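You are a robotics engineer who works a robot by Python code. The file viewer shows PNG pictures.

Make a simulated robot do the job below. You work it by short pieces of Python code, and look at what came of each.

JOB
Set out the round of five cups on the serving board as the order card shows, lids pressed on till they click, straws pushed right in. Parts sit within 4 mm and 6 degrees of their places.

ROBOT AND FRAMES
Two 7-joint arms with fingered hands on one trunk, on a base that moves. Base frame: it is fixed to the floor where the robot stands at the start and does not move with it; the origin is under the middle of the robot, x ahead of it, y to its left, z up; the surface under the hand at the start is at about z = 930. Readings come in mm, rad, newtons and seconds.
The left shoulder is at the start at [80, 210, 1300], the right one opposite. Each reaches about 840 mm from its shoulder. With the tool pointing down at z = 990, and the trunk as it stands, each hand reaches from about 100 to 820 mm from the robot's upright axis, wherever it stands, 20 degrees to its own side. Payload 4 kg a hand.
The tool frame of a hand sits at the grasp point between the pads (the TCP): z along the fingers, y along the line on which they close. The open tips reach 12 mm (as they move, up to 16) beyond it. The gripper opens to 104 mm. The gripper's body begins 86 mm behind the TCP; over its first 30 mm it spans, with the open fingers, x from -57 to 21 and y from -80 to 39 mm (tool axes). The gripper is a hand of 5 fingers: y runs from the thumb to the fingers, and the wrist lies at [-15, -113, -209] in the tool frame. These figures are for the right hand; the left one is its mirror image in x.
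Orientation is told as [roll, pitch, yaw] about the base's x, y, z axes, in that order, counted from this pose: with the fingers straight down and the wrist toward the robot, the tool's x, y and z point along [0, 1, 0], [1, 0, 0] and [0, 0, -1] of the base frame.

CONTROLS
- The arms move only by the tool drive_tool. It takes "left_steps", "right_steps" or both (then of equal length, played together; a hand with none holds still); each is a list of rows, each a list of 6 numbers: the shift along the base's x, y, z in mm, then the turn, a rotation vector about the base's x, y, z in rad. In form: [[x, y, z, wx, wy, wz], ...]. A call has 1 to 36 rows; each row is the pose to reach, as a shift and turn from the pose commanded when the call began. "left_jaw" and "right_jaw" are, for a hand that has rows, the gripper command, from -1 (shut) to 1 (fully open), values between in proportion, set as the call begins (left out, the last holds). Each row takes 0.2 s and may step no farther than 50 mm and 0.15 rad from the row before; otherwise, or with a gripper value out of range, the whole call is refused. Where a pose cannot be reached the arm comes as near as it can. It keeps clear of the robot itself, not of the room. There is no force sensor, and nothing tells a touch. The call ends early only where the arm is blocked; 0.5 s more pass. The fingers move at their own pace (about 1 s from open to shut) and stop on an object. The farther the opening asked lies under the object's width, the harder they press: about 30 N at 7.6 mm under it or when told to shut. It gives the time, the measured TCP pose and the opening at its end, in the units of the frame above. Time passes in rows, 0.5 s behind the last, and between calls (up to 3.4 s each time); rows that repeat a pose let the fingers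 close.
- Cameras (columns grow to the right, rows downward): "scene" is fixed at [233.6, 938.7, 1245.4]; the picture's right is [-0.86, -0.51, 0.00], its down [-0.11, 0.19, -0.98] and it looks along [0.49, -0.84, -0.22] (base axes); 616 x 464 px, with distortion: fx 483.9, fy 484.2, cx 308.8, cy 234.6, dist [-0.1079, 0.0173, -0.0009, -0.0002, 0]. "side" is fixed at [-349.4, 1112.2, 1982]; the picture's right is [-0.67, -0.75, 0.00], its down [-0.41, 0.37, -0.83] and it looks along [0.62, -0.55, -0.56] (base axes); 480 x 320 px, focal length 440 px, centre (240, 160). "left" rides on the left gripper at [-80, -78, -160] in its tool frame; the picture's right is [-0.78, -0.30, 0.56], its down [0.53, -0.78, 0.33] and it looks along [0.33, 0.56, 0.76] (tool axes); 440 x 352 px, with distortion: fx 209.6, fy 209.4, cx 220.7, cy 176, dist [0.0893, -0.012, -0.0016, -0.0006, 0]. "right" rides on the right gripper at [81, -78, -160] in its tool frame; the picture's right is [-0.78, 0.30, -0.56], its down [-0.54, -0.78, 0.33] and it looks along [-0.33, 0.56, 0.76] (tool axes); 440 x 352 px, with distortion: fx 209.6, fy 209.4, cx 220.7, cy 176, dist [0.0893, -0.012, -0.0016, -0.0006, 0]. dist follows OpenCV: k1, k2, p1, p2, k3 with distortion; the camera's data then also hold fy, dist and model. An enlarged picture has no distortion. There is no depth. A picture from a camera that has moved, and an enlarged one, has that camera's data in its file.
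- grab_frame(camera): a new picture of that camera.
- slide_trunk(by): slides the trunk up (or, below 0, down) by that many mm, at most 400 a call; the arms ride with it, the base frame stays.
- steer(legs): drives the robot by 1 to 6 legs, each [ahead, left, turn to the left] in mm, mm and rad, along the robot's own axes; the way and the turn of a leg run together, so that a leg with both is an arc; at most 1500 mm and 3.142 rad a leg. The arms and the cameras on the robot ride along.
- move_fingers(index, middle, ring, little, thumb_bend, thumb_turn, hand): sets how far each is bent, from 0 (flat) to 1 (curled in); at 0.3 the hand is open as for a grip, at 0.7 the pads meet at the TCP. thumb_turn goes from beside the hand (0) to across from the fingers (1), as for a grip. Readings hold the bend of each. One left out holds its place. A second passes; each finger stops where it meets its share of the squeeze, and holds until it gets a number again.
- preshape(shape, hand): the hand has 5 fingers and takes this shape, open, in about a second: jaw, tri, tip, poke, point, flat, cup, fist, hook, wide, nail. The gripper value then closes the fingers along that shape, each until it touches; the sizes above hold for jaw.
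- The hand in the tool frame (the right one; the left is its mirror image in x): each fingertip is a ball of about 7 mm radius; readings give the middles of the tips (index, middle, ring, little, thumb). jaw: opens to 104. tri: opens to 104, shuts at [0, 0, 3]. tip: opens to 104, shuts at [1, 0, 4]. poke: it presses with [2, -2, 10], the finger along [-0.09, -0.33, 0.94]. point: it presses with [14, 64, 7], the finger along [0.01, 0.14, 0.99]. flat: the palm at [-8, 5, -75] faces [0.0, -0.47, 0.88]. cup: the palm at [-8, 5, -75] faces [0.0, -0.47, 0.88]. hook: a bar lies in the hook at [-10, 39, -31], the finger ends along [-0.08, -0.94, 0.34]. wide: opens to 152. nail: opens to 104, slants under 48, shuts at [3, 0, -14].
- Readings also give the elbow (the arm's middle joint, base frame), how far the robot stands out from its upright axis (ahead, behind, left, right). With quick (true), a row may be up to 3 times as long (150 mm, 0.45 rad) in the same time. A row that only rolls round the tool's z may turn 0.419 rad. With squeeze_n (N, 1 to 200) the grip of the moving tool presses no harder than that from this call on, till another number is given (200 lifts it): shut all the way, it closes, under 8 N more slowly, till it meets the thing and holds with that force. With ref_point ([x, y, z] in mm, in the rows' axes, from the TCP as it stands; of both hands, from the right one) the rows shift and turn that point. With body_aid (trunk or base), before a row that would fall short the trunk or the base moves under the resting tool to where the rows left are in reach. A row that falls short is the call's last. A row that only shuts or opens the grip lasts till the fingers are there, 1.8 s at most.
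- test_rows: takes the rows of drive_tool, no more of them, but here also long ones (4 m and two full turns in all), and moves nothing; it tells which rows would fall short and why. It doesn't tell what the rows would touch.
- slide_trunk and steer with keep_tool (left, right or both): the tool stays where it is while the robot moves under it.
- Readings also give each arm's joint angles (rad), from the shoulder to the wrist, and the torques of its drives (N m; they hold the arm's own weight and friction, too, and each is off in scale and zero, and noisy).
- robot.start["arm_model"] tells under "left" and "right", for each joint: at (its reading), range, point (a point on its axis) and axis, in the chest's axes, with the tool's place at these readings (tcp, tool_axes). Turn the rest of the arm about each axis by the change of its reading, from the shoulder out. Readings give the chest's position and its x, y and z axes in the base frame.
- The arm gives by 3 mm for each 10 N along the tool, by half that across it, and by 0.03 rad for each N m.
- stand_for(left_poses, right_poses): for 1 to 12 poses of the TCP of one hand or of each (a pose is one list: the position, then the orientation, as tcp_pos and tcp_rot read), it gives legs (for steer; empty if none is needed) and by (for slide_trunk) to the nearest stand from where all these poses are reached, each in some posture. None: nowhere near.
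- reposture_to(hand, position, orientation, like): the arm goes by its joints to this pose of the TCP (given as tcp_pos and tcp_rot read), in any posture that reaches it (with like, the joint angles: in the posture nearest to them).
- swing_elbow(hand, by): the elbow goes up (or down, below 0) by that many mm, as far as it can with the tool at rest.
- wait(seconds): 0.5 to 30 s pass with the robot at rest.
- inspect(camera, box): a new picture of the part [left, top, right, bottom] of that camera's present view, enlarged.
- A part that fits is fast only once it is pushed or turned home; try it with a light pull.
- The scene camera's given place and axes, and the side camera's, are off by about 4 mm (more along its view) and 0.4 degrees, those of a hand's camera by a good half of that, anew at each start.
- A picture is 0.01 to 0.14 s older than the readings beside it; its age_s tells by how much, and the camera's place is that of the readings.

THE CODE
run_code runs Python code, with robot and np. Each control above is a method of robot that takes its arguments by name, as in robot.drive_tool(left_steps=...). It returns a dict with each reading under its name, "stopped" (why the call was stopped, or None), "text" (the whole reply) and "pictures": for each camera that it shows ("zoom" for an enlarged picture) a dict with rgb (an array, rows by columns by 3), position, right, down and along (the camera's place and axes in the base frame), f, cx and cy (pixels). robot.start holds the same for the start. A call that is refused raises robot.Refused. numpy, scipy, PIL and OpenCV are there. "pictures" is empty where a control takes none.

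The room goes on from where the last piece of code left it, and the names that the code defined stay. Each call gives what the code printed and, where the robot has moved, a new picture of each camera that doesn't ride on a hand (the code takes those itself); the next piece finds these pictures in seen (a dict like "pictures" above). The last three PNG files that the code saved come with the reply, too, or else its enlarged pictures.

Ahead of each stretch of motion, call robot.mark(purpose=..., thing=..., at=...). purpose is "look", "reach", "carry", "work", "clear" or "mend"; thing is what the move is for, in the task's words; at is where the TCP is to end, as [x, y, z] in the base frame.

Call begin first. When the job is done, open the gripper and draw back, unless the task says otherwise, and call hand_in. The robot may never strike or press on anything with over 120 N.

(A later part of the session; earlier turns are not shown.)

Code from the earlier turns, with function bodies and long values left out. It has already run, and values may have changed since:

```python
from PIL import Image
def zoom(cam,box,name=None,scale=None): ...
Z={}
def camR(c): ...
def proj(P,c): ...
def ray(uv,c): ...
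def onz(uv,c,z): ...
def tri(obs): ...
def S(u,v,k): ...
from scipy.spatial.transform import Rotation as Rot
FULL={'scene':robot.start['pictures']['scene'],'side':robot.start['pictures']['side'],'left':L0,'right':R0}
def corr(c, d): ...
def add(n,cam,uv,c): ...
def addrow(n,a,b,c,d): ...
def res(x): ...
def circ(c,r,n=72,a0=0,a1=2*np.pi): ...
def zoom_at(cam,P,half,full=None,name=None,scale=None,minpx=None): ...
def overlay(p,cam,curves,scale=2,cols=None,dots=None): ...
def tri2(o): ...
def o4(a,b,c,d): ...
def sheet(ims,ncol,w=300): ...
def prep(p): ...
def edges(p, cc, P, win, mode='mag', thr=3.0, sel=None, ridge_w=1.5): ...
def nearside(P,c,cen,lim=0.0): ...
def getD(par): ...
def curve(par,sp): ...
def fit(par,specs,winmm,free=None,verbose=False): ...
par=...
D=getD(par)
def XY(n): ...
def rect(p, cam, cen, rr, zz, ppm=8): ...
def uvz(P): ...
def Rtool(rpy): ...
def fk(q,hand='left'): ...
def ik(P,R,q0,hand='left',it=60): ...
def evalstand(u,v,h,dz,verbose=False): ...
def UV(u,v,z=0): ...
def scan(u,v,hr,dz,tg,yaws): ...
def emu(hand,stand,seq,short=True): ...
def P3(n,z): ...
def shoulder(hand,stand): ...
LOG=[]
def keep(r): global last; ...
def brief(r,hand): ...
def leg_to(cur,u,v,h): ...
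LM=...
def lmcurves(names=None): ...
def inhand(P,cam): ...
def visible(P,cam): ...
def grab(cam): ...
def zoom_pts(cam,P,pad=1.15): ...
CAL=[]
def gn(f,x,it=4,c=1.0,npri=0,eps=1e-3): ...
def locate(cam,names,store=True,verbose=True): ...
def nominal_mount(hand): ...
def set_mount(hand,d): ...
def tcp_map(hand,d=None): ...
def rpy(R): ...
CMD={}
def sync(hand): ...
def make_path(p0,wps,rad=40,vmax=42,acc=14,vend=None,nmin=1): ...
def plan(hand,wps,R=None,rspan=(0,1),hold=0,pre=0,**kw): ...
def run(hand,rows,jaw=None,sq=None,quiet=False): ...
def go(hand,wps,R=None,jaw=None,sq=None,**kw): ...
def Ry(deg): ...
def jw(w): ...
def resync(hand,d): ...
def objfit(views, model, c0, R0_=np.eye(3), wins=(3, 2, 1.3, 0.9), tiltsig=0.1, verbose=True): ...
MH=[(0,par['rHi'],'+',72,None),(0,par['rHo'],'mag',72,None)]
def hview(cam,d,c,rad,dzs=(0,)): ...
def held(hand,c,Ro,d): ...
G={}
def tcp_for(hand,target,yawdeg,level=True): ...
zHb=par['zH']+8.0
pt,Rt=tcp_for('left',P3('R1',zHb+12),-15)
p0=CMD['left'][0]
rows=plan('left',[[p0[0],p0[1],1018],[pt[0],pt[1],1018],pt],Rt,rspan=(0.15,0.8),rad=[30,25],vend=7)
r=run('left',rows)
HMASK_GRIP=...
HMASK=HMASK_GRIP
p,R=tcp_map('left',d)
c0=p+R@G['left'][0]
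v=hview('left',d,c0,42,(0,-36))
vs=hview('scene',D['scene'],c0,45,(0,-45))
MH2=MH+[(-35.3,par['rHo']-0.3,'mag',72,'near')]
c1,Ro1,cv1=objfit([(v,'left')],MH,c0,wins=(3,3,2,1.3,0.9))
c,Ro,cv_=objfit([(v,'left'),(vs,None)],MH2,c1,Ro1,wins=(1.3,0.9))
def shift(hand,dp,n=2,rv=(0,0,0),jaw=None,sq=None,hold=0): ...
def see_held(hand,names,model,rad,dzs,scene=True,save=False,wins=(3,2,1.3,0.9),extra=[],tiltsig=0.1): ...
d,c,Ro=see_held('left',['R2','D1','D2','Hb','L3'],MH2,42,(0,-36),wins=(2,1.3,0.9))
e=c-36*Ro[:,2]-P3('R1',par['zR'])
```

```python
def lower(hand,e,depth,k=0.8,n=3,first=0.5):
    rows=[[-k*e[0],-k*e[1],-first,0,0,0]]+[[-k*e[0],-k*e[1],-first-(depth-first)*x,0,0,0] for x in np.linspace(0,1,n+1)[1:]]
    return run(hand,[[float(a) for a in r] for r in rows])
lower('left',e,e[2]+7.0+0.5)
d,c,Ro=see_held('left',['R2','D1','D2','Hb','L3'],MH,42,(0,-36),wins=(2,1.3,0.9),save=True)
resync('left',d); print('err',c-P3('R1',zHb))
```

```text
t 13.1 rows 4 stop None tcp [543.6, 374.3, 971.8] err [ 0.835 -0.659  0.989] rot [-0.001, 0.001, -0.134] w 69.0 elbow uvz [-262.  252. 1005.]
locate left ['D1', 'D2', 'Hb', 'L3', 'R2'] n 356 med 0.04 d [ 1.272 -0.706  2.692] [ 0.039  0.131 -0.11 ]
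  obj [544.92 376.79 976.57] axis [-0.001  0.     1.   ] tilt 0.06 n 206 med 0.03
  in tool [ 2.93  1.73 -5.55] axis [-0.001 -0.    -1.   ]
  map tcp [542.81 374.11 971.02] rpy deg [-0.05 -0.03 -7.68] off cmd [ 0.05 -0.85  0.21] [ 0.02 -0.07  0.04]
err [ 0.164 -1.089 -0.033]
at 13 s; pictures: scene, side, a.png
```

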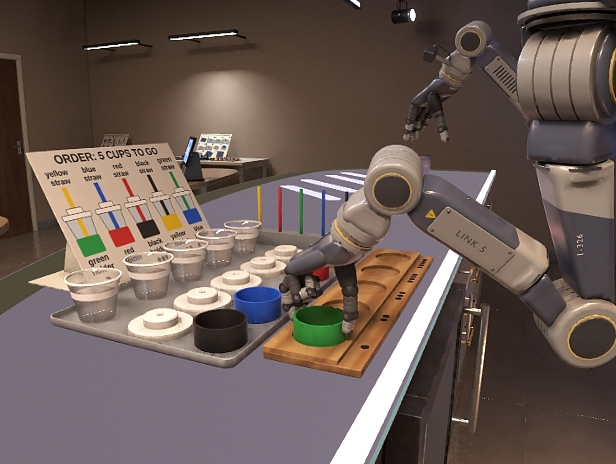

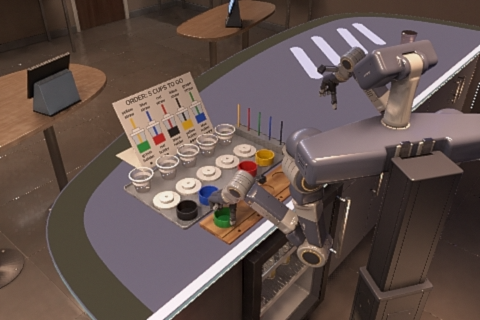

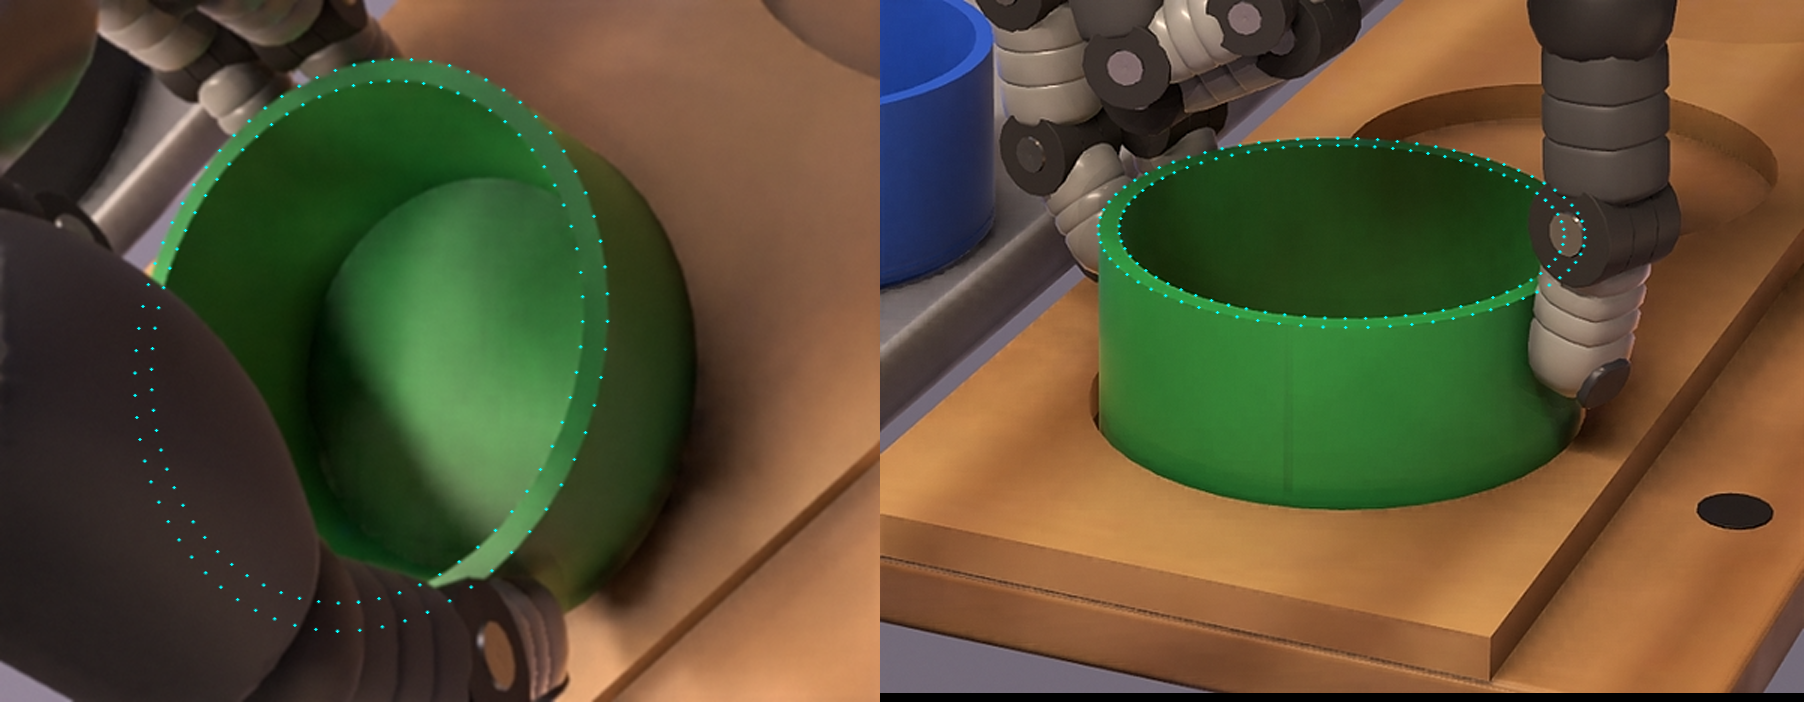

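```python
PL={}   # placed things
PL['H1']=c.copy()
CMD['left']=(CMD['left'][0]+[-0.2,0.9,-0.5],CMD['left'][1])
def resync(hand,d,k=0.5):
    p,R=tcp_map(hand,d); p0,R0_=CMD[hand]; rv=Rot.from_matrix(R@R0_.T).as_rotvec()
    print('  map tcp',p.round(2),'rpy deg',np.degrees(rpy(R)).round(2),'off cmd',(p-p0).round(2),np.degrees(rv).round(2))
    CMD[hand]=(p0+k*(p-p0),Rot.from_rotvec(k*rv).as_matrix()@R0_)
def mark(purpose,thing,at): robot.mark(purpose=purpose,thing=thing,at=[float(round(a)) for a in at])
def check(hand,rows):
    t=robot.test_rows(**{hand+'_steps':rows})['text'].split('\n')[0]
    if 'every row' not in t: raise RuntimeError(t)
def hop(hand,target,R,zc,jaw=None,sq=None,pre=0,vend=8,rad=(28,28),rspan=(0.15,0.8),via=[],zc2=None,**kw):
    p0=CMD[hand][0]; wps=[[p0[0],p0[1],zc]]+list(via)+[[target[0],target[1],zc if zc2 is None else zc2],target]
    rd=[rad[0]]+[60]*len(via)+[rad[1]]
    rows=plan(hand,wps,R,rspan=rspan,rad=rd,vend=vend,pre=pre,**kw); check(hand,rows); return run(hand,rows,jaw,sq)
def release(hand,thing,w):
    mark('clear',thing,CMD[hand][0]); return run(hand,[[0.]*6],jaw=jw(w),quiet=True)
GC={'left':np.array([1.5,1.4,0]),'right':np.array([0.,0,0])}
R=Ry(-28); pt=P3('Hr',963.5)-R@GC['left']
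release('left','green holder',102)
mark('reach','red holder',pt)
hop('left',pt,R,1012)
r=run('left',[[0.]*6],jaw=-1,sq=12); print(r['left_fingertips'])
G['left']=(GC['left']+[0,0,-5.2],np.array([0,0,-1.]))
d,c,Ro=see_held('left',['R4','Hy','L5','C5','R3'],MH,42,(0,-36),scene=False,save=True); resync('left',d); print('moved',c-P3('Hr',par['zH']))
```

```text
t 22.5 rows 14 stop None tcp [715.6, 110.6, 963.7] err [ 1.695 -0.441  0.2  ] rot [-0.009, 0.002, -0.354] w 94.5 elbow uvz [-320.  474. 1063.]
t 23.9 rows 1 stop None tcp [715.5, 110.8, 963.6] err [ 1.595 -0.241  0.1  ] rot [-0.009, 0.004, -0.354] w 70.2 elbow uvz [-316.  471. 1060.]
[[-8.9, 43.1, 4.1], [9.7, 44.4, 3.0], [25.2, -5.8, -57.9], [36.7, -7.7, -63.0], [0.2, -43.1, 3.4]]
locate left ['C5', 'Hy', 'L5', 'R4'] n 297 med 0.04 d [ 0.289 -0.747  2.912] [ 0.067  0.142 -0.149]
  obj [717.93 111.38 968.66] axis [0.005 0.005 1.   ] tilt 0.41 n 76 med 0.04
  in tool [ 1.23  1.61 -7.03] axis [ 0.001  0.001 -1.   ]
  map tcp [715.97 110.76 961.65] rpy deg [ -0.3    0.13 -20.33] off cmd [ 2.06 -0.29 -1.85] [-0.23  0.22  0.26]
moved [ 2.189 -0.578  0.062]
at 24 s; pictures: scene, side, a.png
```

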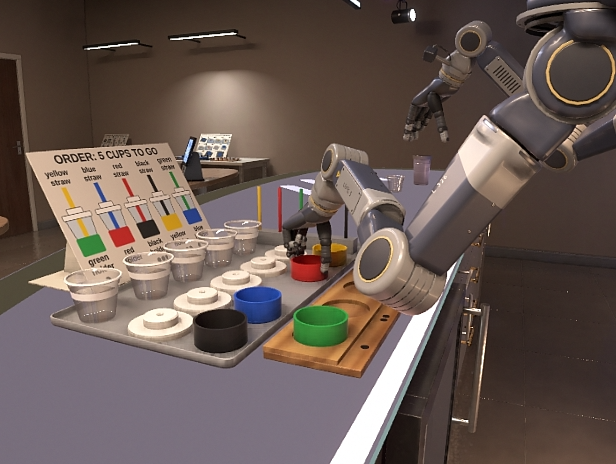

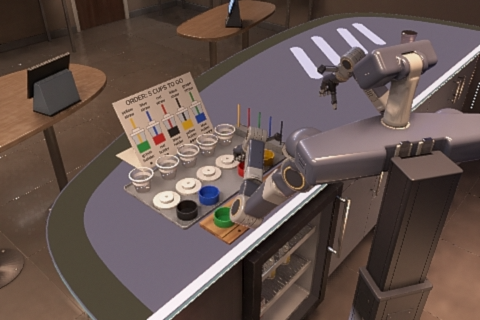

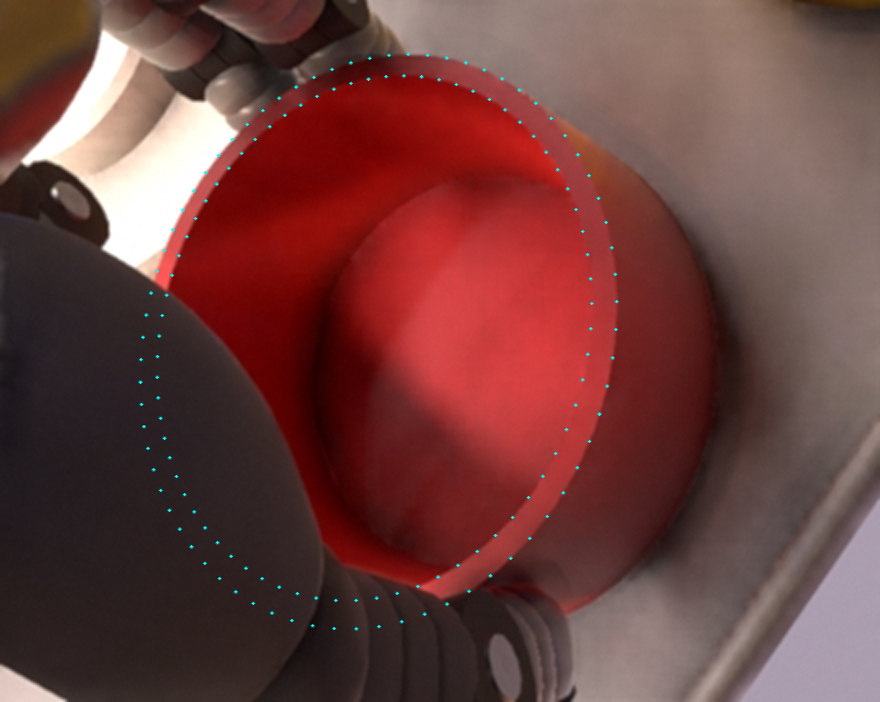

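```python
for l in LOG[-4:]: print(l['time'],l['left_gripper_width'],l['left_bend'],l['left_fingertips'])
pt,Rt=tcp_for('left',P3('R2',zHb+7+3.5),-22)
mark('carry','red holder',pt-[0,0,10.5])
hop('left',pt,Rt,1016,vend=6,rad=(28,22))
d,c,Ro=see_held('left',['R3','R4','D2','D3','L3','L4'],MH2,42,(0,-36),wins=(3,2,1.3,0.9),save=True,extra=lmcurves(['R2']))
resync('left',d); e=c-36*Ro[:,2]-P3('R2',par['zR']); print('err',e)
```

```text
13.1 69.0 [0.43, 0.42, 1.0, 1.0, 0.44, 0.99] [[-8.3, 41.4, 4.1], [9.5, 44.7, 3.4], [24.6, -4.1, -66.2], [36.9, -5.4, -71.7], [0.3, -42.0, 2.1]]
18.8 94.5 [0.32, 0.31, 0.95, 0.96, 0.35, 0.97] [[-9.5, 57.7, 2.4], [8.5, 58.3, 3.8], [24.9, -7.1, -56.0], [36.8, -8.5, -62.2], [-0.3, -58.3, 1.6]]
22.5 94.5 [0.32, 0.31, 0.95, 0.96, 0.35, 0.97] [[-9.5, 57.7, 2.4], [8.5, 58.3, 3.8], [25.1, -7.6, -55.8], [35.5, -9.8, -62.2], [-0.3, -58.3, 1.6]]
23.9 70.2 [0.42, 0.41, 0.96, 0.97, 0.44, 0.99] [[-8.9, 43.1, 4.1], [9.7, 44.4, 3.0], [25.2, -5.8, -57.9], [36.7, -7.7, -63.0], [0.2, -43.1, 3.4]]
t 26.9 rows 12 stop None tcp [557.4, 267.7, 981.8] err [0.027 1.937 1.729] rot [0.002, 0.002, -0.258] w 69.8 elbow uvz [-290.  255. 1004.]
locate left ['D2', 'D3', 'L3', 'L4', 'R3', 'R4'] n 346 med 0.03 d [ 1.022 -1.781  2.571] [ 0.103  0.152 -0.086]
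  obj [559.35 267.65 987.15] axis [-0.006 -0.009  1.   ] tilt 0.61 n 238 med 0.06
  in tool [ 1.    1.72 -6.81] axis [-0.007 -0.003 -1.   ]
  map tcp [557.45 267.14 980.34] rpy deg [  0.13  -0.08 -14.76] off cmd [0.07 1.37 0.27] [ 0.06 -0.04 -0.17]
err [0.346 1.418 3.622]
at 27 s; pictures: scene, side, a.png
```

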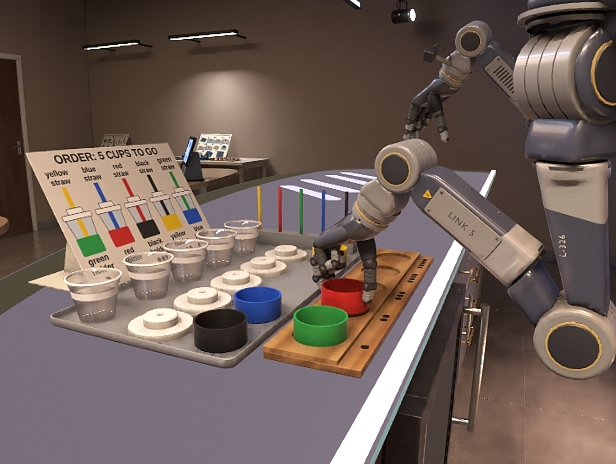

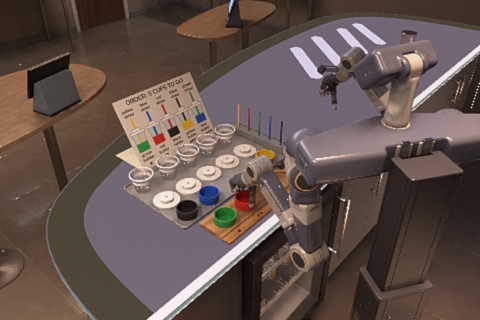

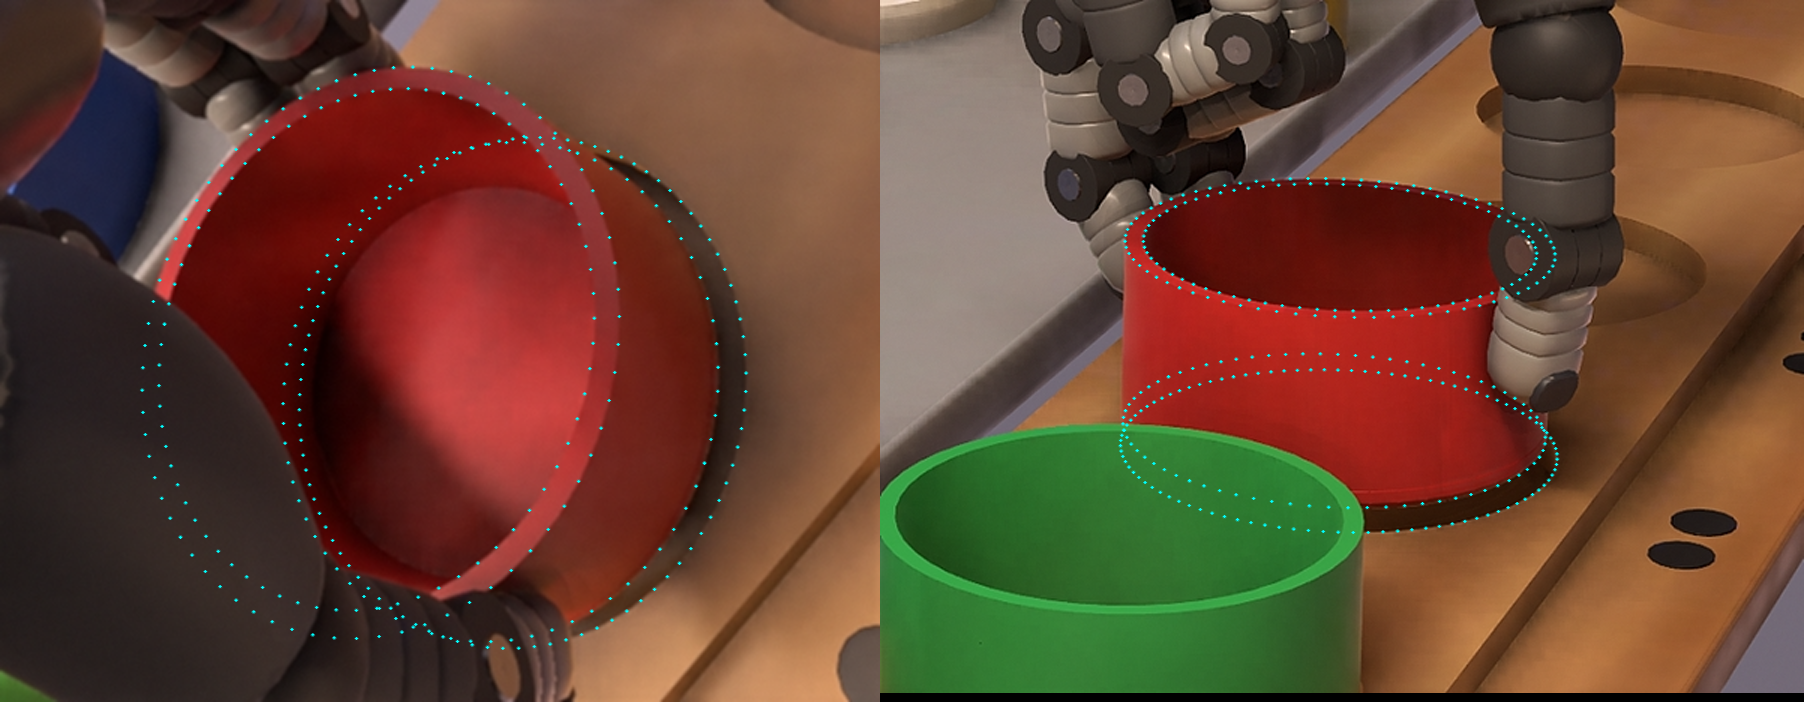

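```python
lower('left',e,e[2]+7.0+0.5,k=0.55,n=3,first=2.0)
d,c,Ro=see_held('left',['R3','D2','D3','L3','L4'],MH,42,(0,-36),wins=(3,2,1.3,0.9),save=True)
resync('left',d,0.3); print('err',c-P3('R2',zHb))
```

```text
t 27.9 rows 4 stop None tcp [557.9, 265.6, 970.6] err [ 0.68  -0.07   1.516] rot [0.002, -0.001, -0.257] w 69.7 elbow uvz [-282.  245. 1002.]
locate left ['D2', 'D3', 'L3', 'L4', 'R3'] n 298 med 0.03 d [ 0.267 -0.915  2.417] [ 0.054  0.074 -0.124]
  obj [560.01 266.25 976.73] axis [-0.005 -0.001  1.   ] tilt 0.27 n 198 med 0.04
  in tool [ 1.51  1.82 -6.82] axis [ 0.001 -0.002 -1.   ]
  map tcp [557.89 265.27 969.91] rpy deg [  0.18  -0.12 -14.73] off cmd [ 0.67 -0.4   0.82] [ 0.06 -0.07 -0.06]
err [ 0.783 -0.292  0.131]
at 28 s; pictures: scene, side, a.png
```

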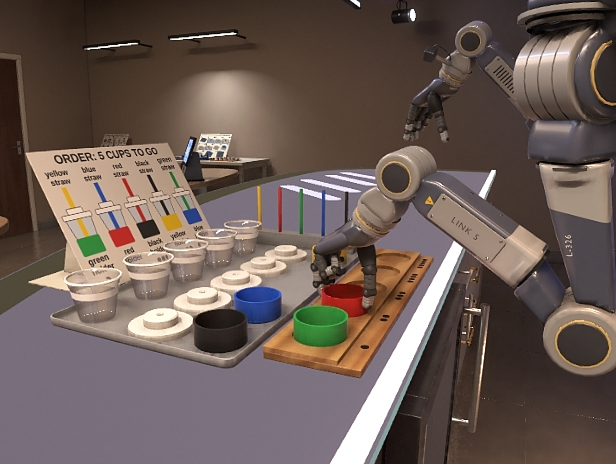

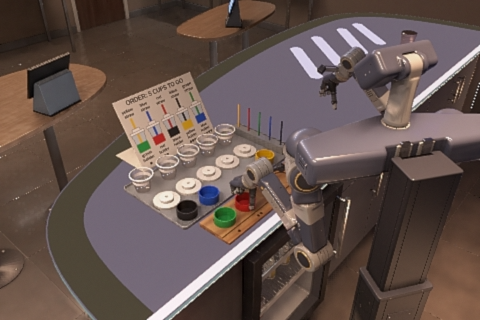

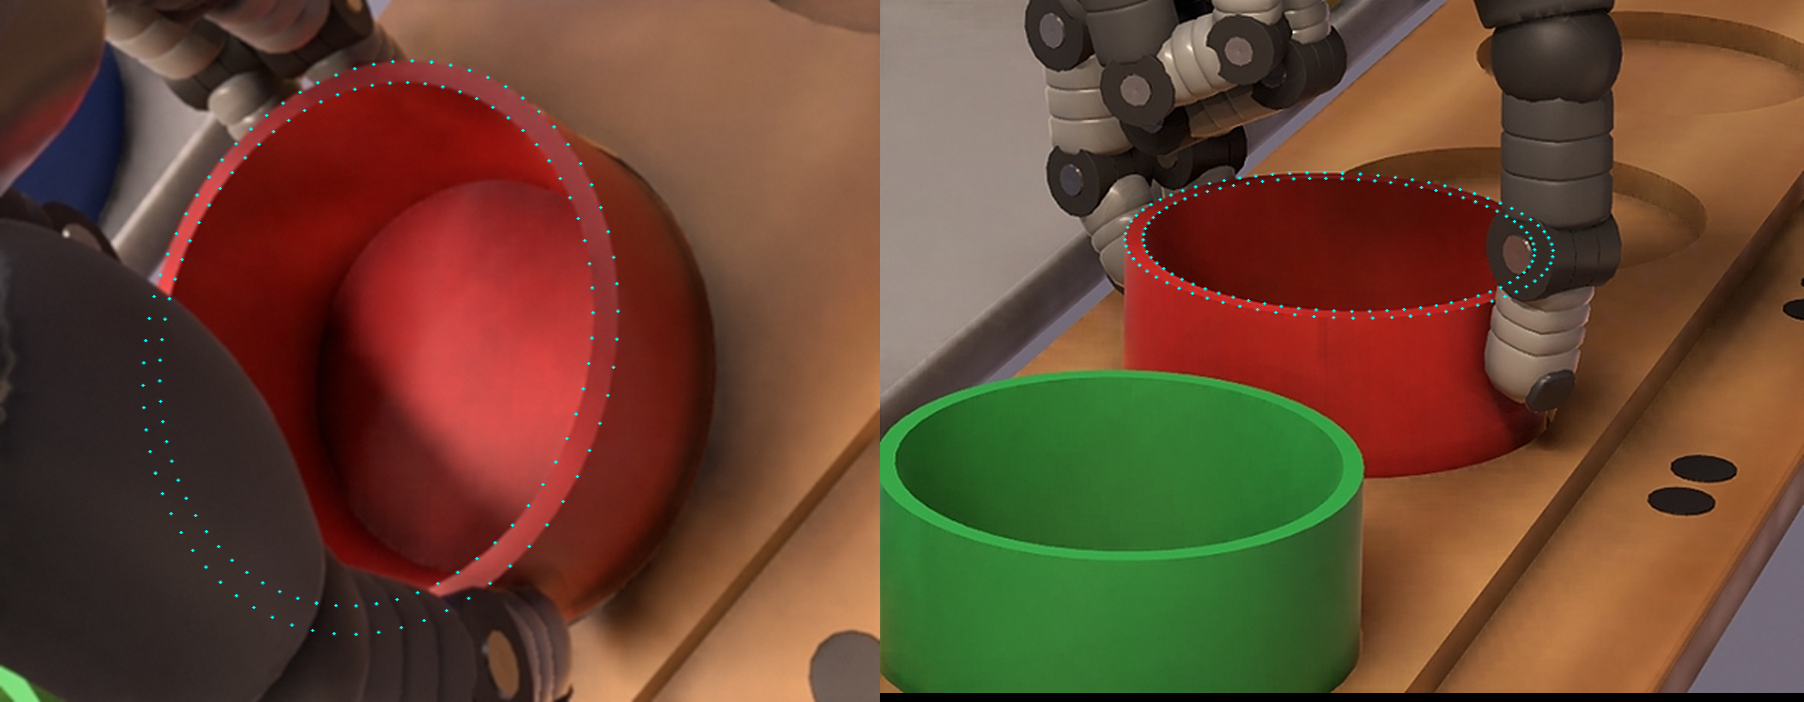

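```python
PL['H2']=c.copy()
def release(hand,thing,w,rise=(0.3,1.5)):
    mark('clear',thing,CMD[hand][0]+[0,0,rise[-1]]); return run(hand,[[0.,0.,float(z),0.,0.,0.] for z in rise],jaw=jw(w),quiet=True)
R=Ry(0); pt=P3('Hk',963.5)-R@GC['left']
r=release('left','red holder',104); print(r['left_fingertips'])
assert r['left_fingertips'][0][1]>50
mark('reach','black holder',pt)
hop('left',pt,R,1012)
r=run('left',[[0.]*6],jaw=-1,sq=12); print(r['left_fingertips'])
G['left']=(GC['left']+[0,0,-6],np.array([0,0,-1.]))
d,c,Ro=see_held('left',['Hb','L2','L3','C2','C3'],MH,42,(0,-36),scene=True,save='a.png'); resync('left',d); print('moved',c-P3('Hk',par['zH']))
assert np.linalg.norm(c-P3('Hk',par['zH']))<5
pt,Rt=tcp_for('left',P3('R3',zHb+7+3.5),-28)
mark('carry','black holder',pt-[0,0,10.5])
hop('left',pt,Rt,1026,vend=6,rad=(22,22))
d,c,Ro=see_held('left',['R4','R5','D3','D4','L4','L5','Hy'],MH2,42,(0,-36),wins=(3,2,1.3,0.9),save='b.png',extra=lmcurves(['R3']))
resync('left',d); e=c-36*Ro[:,2]-P3('R3',par['zR']); print('err',e)
```

```text
[[-8.5, 58.7, 2.6], [8.7, 59.4, 3.8], [25.3, -6.4, -56.6], [35.5, -8.7, -62.2], [-0.2, -60.2, 2.0]]
t 33.1 rows 11 stop None tcp [669.6, 443.1, 964.4] err [-1.469 -1.302  0.9  ] rot [0.0, 0.001, 0.123] w 101.5 elbow uvz [-379.  350. 1018.]
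t 34.6 rows 1 stop None tcp [670.2, 443.7, 964.2] err [-0.869 -0.702  0.7  ] rot [0.0, 0.001, 0.123] w 70.9 elbow uvz [-378.  349. 1015.]
[[-9.4, 41.6, 3.9], [8.4, 43.0, 4.4], [25.3, -6.4, -56.6], [35.5, -8.7, -62.2], [0.4, -44.8, 3.3]]
locate left ['C2', 'Hb', 'L2'] n 207 med 0.05 d [ 1.067 -0.748  3.509] [ 0.069 -0.097  0.197]
  obj [664.67 439.18 985.58] axis [0.196 0.039 0.98 ] tilt 11.53 n 95 med 0.29
  in tool [ -3.55  -5.83 -21.32] axis [ 0.023  0.2   -0.98 ]
  map tcp [670.02 443.58 964.3 ] rpy deg [ 0.48 -0.04  6.94] off cmd [-1.05 -0.82  0.8 ] [ 0.49  0.02 -0.47]
moved [-7.593 -6.895 16.983]
Traceback (most recent call last):
  File "code29", line 13, in <module>
    assert np.linalg.norm(c-P3('Hk',par['zH']))<5
           ^^^^^^^^^^^^^^^^^^^^^^^^^^^^^^^^^^^^^^
AssertionError
at 35 s; pictures: scene, side, a.png
```

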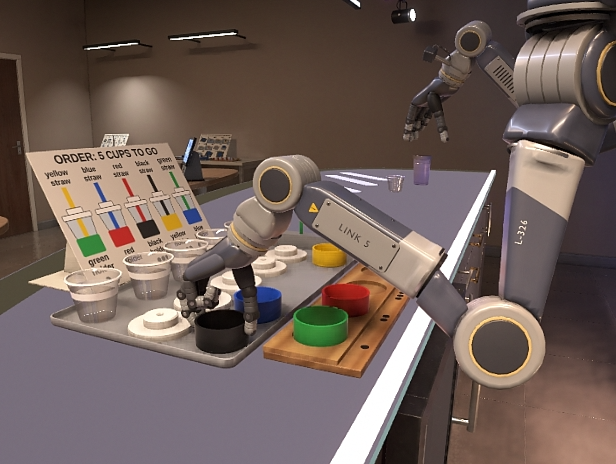

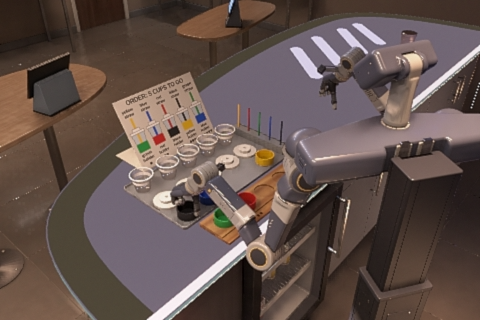

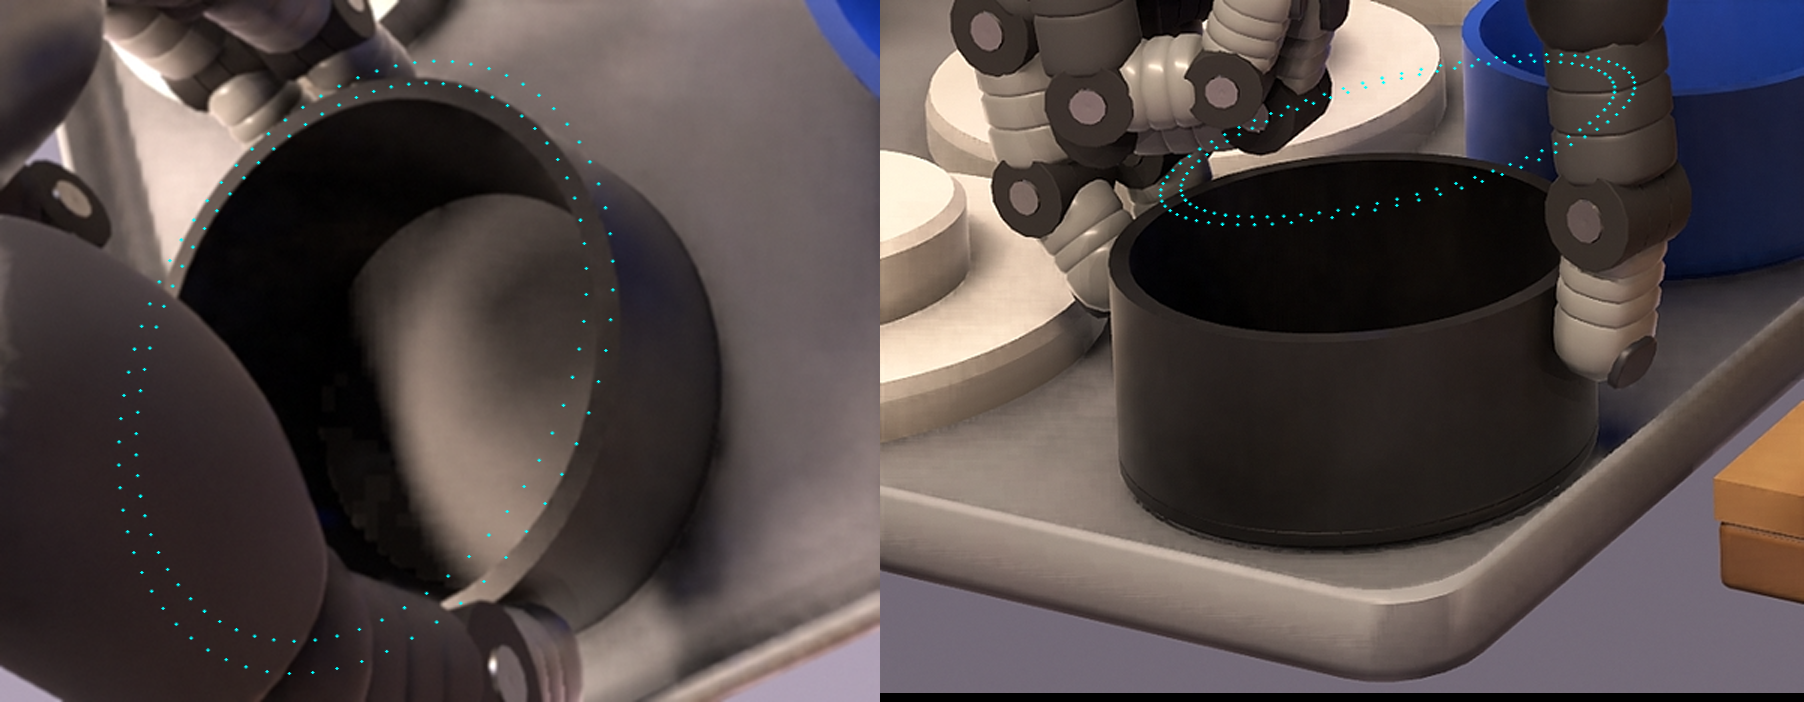

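```python
def objfit(views,model,c0,R0_=np.eye(3),wins=(3,2,1.3,0.9),tiltsig=0.02,possig=2.0,verbose=True,thr=1.2):
    x=np.zeros(5)
    def pts(x,dz,r,n): return c0+x[:3]+circ([0,0,dz],r,n)@(Rot.from_rotvec([x[3]*.01,x[4]*.01,0]).as_matrix()@R0_).T
    for w in wins:
        ms=[]
        for p,cam in views:
            for dz,r,mode,n,side in model:
                C=pts(x,dz,r,n); sel=np.ones(n,bool) if cam is None else visible(C,cam)
                if side=='near': sel&=nearside(C,p,C.mean(0),0.35)
                if side=='far': sel&=~nearside(C,p,C.mean(0),-0.2)
                ppm=p['f']/((C.mean(0)-p['position'])@camR(p)[2]); i,M,N=edges(p,p,C,max(w*ppm,1.5),mode,thr,sel,ridge_w=ppm)
                if len(i): ms.append((p,dz,r,n,i,M,N,ppm))
        s=max(1,w)**2
        f=lambda x: np.concatenate([s*x[:3]/possig,s*x[3:]*.01/tiltsig]+[np.sum((proj(pts(x,dz,r,n)[i],p)-M)*N,1)/ppm/0.3 for p,dz,r,n,i,M,N,ppm in ms])
        x,res_=gn(f,x,3,max(1,w),5)
    Ro=Rot.from_rotvec([x[3]*.01,x[4]*.01,0]).as_matrix()@R0_; c=c0+x[:3]
    global FITQ; FITQ=np.median(np.abs(res_[5:]))*0.3
    if verbose: print('  obj',c.round(2),'axis',Ro[:,2].round(4),'tilt %.2f'%np.degrees(np.arccos(min(1,Ro[2,2]))),'n',len(res_),'med %.2f'%FITQ)
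    return c,Ro,[pts(x,dz,r,n) for dz,r,mode,n,side in model]
def side_by(ims,name):
    h=max(i.shape[0] for i in ims); Image.fromarray(np.hstack([np.pad(i,((0,h-i.shape[0]),(0,0),(0,0))) for i in ims])).save(name)
def see_held(hand,names,model,rad,dzs,scene=True,save=False,wins=(2,1.5,1.1,0.8),extra=[],**kw):
    global LASTV
    d=locate(hand,names); p,R=tcp_map(hand,d); c0=p+R@G[hand][0]; a=R@G[hand][1]
    Ro0=Rot.from_rotvec(np.cross([0,0,1],a)).as_matrix()
    v=hview(hand,d,c0,rad,dzs); vw=[(v,hand)]
    if scene: grab('scene'); vs=hview('scene',D['scene'],c0,rad+3,dzs); vw.append((vs,None))
    LASTV=vw
    c,Ro,cv_=objfit(vw,model,c0,Ro0,wins=wins,**kw)
    if save: side_by([overlay(v,None,cv_+extra,2)]+([overlay(vs,None,cv_+extra,1.5)] if scene else []),save if isinstance(save,str) else 'a.png')
    held(hand,c,Ro,d); return d,c,Ro
MK=[(0,par['rHi'],'mag',72,None),(0,par['rHo'],'mag',72,None),(-35.3,par['rHo']-0.3,'mag',72,'near')]
G['left']=(np.array([1.5,1.4,-4.5]),np.array([0,0,-1.]))
d,c,Ro=see_held('left',['Hb','L2','L3','C2','C3','L4'],MK,42,(0,-36),save='a.png'); print('moved',c-P3('Hk',par['zH']))
```

```text
locate left ['C2', 'Hb', 'L2'] n 211 med 0.09 d [ 1.684 -0.819  3.162] [ 0.16  -0.353  0.404]
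  obj [669.89 446.63 969.38] axis [-0.006 -0.013  1.   ] tilt 0.83 n 237 med 0.15
  in tool [ 3.11  0.01 -4.5 ] axis [ 0.001 -0.004 -1.   ]
moved [-2.375  0.565  0.78 ]
at 35 s; pictures: a.png
```

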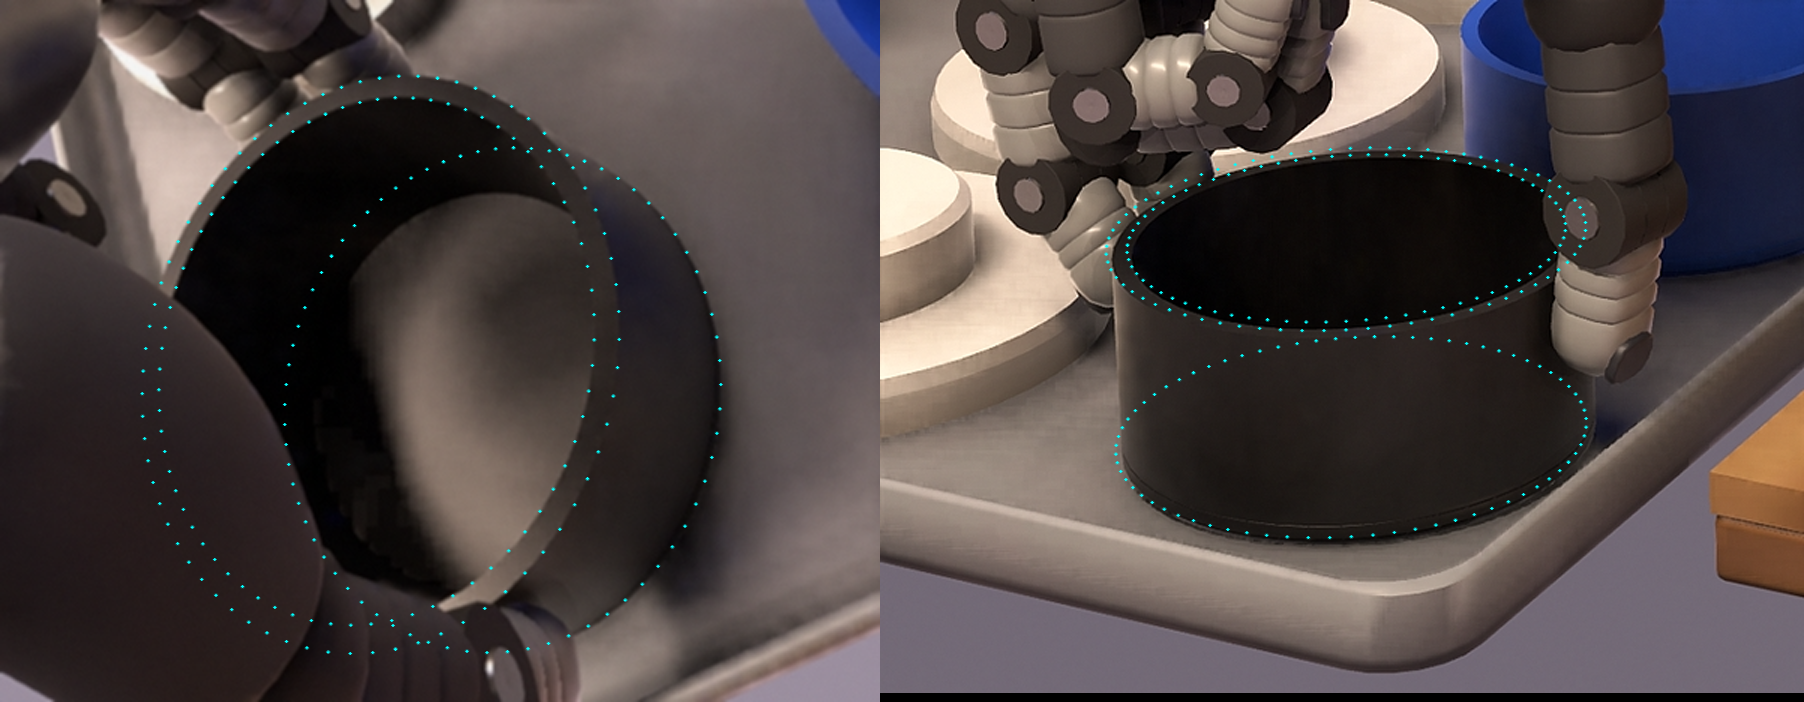

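```python
good=[c_['d'] for c_ in CAL[2:] if c_['cam']=='left'][:-2]
D['left']=np.mean(good,0); print(D['left'][:3],np.degrees(D['left'][3:]),np.std(good,0)[:3],np.degrees(np.std(good,0)[3:]))
def locate(cam,names,store=True,verbose=True,pw=2.0):
    global LOCQ
    grab(cam); items=[]
    groups=[[n for n in LM if n.startswith(g)] for g in names]
    for g in groups:
        P=np.vstack(lmcurves(g)); vis=visible(P,cam)
        if vis.mean()<0.3: continue
        p=zoom_pts(cam,P[vis],1.2)
        for n in g:
            for z,rr,mode,m in LM[n]:
                C=circ([par['x'+n],par['y'+n],par[z]],par[rr],m); sel=visible(C,cam)
                if rr=='rLk': sel&=nearside(C,p,C.mean(0),0.2)
                items.append((p,C,sel,mode,n))
    sg=np.array([.7,.7,.7,.0013,.0013,.0013]); x=np.zeros(6)
    for w in [2.2,1.6,1.2,0.9]:
        ms=[]
        for p,C,sel,mode,n in items:
            cc=corr(p,D[cam]+x*sg); ppm=p['f']/((C.mean(0)-cc['position'])@camR(cc)[2])
            i,M,N=edges(p,cc,C,max(w*ppm,1.5),mode,2.0,sel,ridge_w=ppm)
            if len(i): ms.append((p,C[i],M,N,ppm,0.3 if mode!='ridge' else 0.8))
        f=lambda x: np.concatenate([x*(pw*w if w>1 else pw/2)]+[np.sum((proj(C,corr(p,D[cam]+x*sg))-M)*N,1)/ppm/sd for p,C,M,N,ppm,sd in ms])
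        x,r=gn(f,x,3,max(1,w),6)
    d=D[cam]+x*sg; LOCQ=np.median(np.abs(r[6:]))*0.3
    if verbose: print('  locate',cam,sorted({i[4][:2] for i in items}),'n',len(r),'med %.2f'%LOCQ,'d',d[:3].round(2),np.degrees(d[3:]).round(2))
    if store: CAL.append(dict(cam=cam,nom={k:FULL[cam][k] for k in('position','right','down','along')},d=d,read=last))
    return d
G['left']=(np.array([2.8,0.3,-4.5]),np.array([0,0,-1.]))
pt,Rt=tcp_for('left',P3('R3',zHb+7+3.5),-28)
mark('carry','black holder',pt-[0,0,10.5])
hop('left',pt,Rt,1026,vend=6,rad=(22,22))
d,c,Ro=see_held('left',['R4','R5','D3','D4','L4','L5','Hy'],MK,42,(0,-36),save='b.png',extra=lmcurves(['R3']))
resync('left',d); e=c-36*Ro[:,2]-P3('R3',par['zR']); print('err',e)
```

```text
[ 0.406 -0.951  2.689] [ 0.083  0.154 -0.126] [0.609 0.322 0.421] [0.04  0.05  0.025]
t 38.5 rows 15 stop None tcp [572.1, 153.9, 981.9] err [-0.394  1.276 -0.701] rot [-0.008, -0.001, -0.351] w 70.3 elbow uvz [-343.  355. 1010.]
  locate left ['D3', 'D4', 'Hy', 'L4', 'L5', 'R4', 'R5'] n 556 med 0.03 d [ 2.14 -1.61  3.8 ] [ 0.12  0.15 -0.11]
  obj [574.46 155.42 986.42] axis [-0.004 -0.003  1.   ] tilt 0.30 n 248 med 0.05
  in tool [ 2.97  0.58 -4.86] axis [-0.01 -0.   -1.  ]
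  map tcp [572.9  152.79 981.58] rpy deg [ -0.34  -0.17 -20.18] off cmd [ 0.41  0.17 -1.02] [-0.38 -0.04  0.41]
err [0.861 0.378 2.891]
at 39 s; pictures: scene, side, b.png
```

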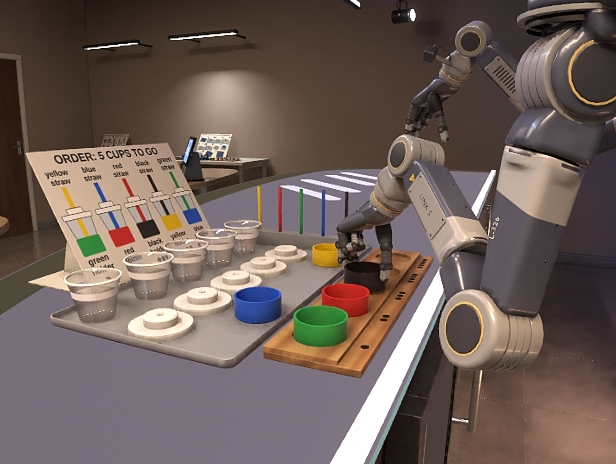

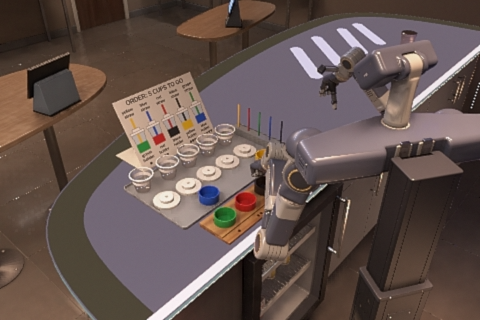

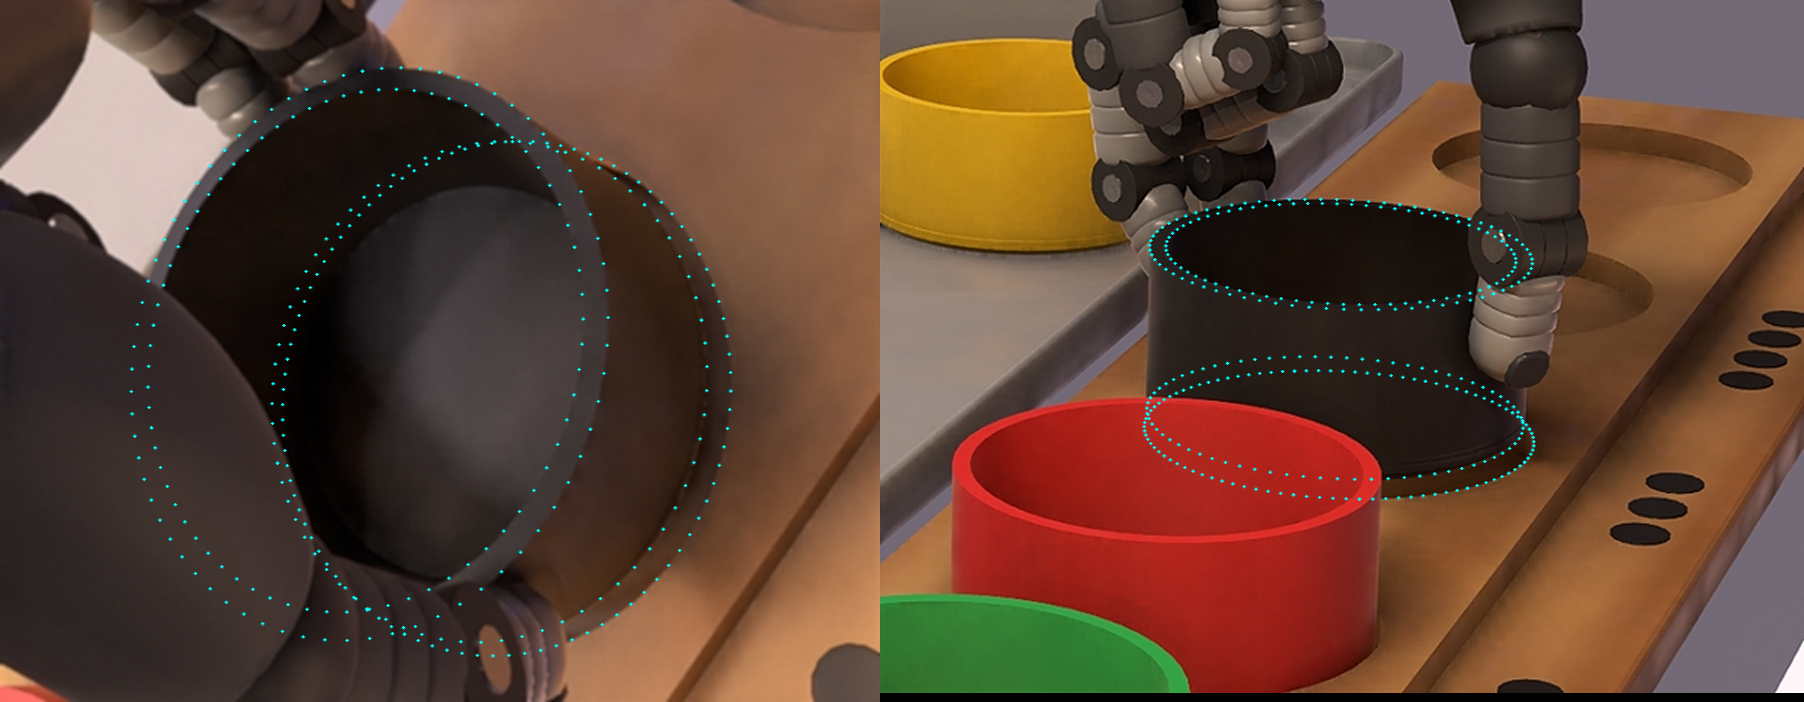

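```python
lower('left',e,e[2]+7.0+0.5,k=0.9,n=3,first=1.5)
d,c,Ro=see_held('left',['R4','D3','D4','L4','Hy'],MK[:2],42,(0,-36),save=True)
resync('left',d,0.3); print('err',c-P3('R3',zHb))
# card geometry, for the fingers' room behind the cups
pc=zoom('side',[100,70,230,170]); ps=zoom('scene',[10,135,230,300]); 
for nm,a,b in [('top left',(47,54),(71,106)),('top right',(447,34),(319,7))]:
    P,er=tri([(a,corr(ps,D['scene'])),(b,corr(pc,D['side']))]); print(nm,uvz(P),er)
print('bottom',uvz(onz(S(600,322,2),corr(Z['s1'],D['scene']),930)),uvz(onz(S(186,398,2.5),corr(Z['d1'],D['side']),930)))
P,er=tri([(S(471,292,2),corr(Z['s1'],D['scene'])),(S(231,365,2.5),corr(Z['d1'],D['side']))]); print('card dot1',uvz(P),er)
```

```text
t 39.6 rows 4 stop None tcp [571.6, 152.7, 972.3] err [-0.323  0.331  0.602] rot [-0.008, -0.001, -0.349] w 70.2 elbow uvz [-340.  343. 1007.]
  locate left ['D3', 'D4', 'Hy', 'L4', 'R4'] n 453 med 0.03 d [ 0.83 -1.45  3.19] [ 0.11  0.15 -0.18]
  obj [573.33 154.89 976.58] axis [-0.     0.001  1.   ] tilt 0.04 n 214 med 0.04
  in tool [ 3.04  0.57 -5.2 ] axis [-0.006  0.003 -1.   ]
  map tcp [571.75 152.19 971.39] rpy deg [ -0.38  -0.2  -20.14] off cmd [-0.18 -0.17 -0.3 ] [-0.24 -0.03  0.24]
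err [-0.429 -0.247 -0.024]
top left [-288.984 1200.343 1194.128] [0.054 0.054]
top right [ 129.051 1196.161 1194.088] [0.103 0.103]
bottom [-201.533 1054.909  930.   ] [-283.531 1070.756  930.   ]
card dot1 [-247.936 1052.13   953.085] [0.132 0.132]
at 40 s; pictures: scene, side, a.png
```

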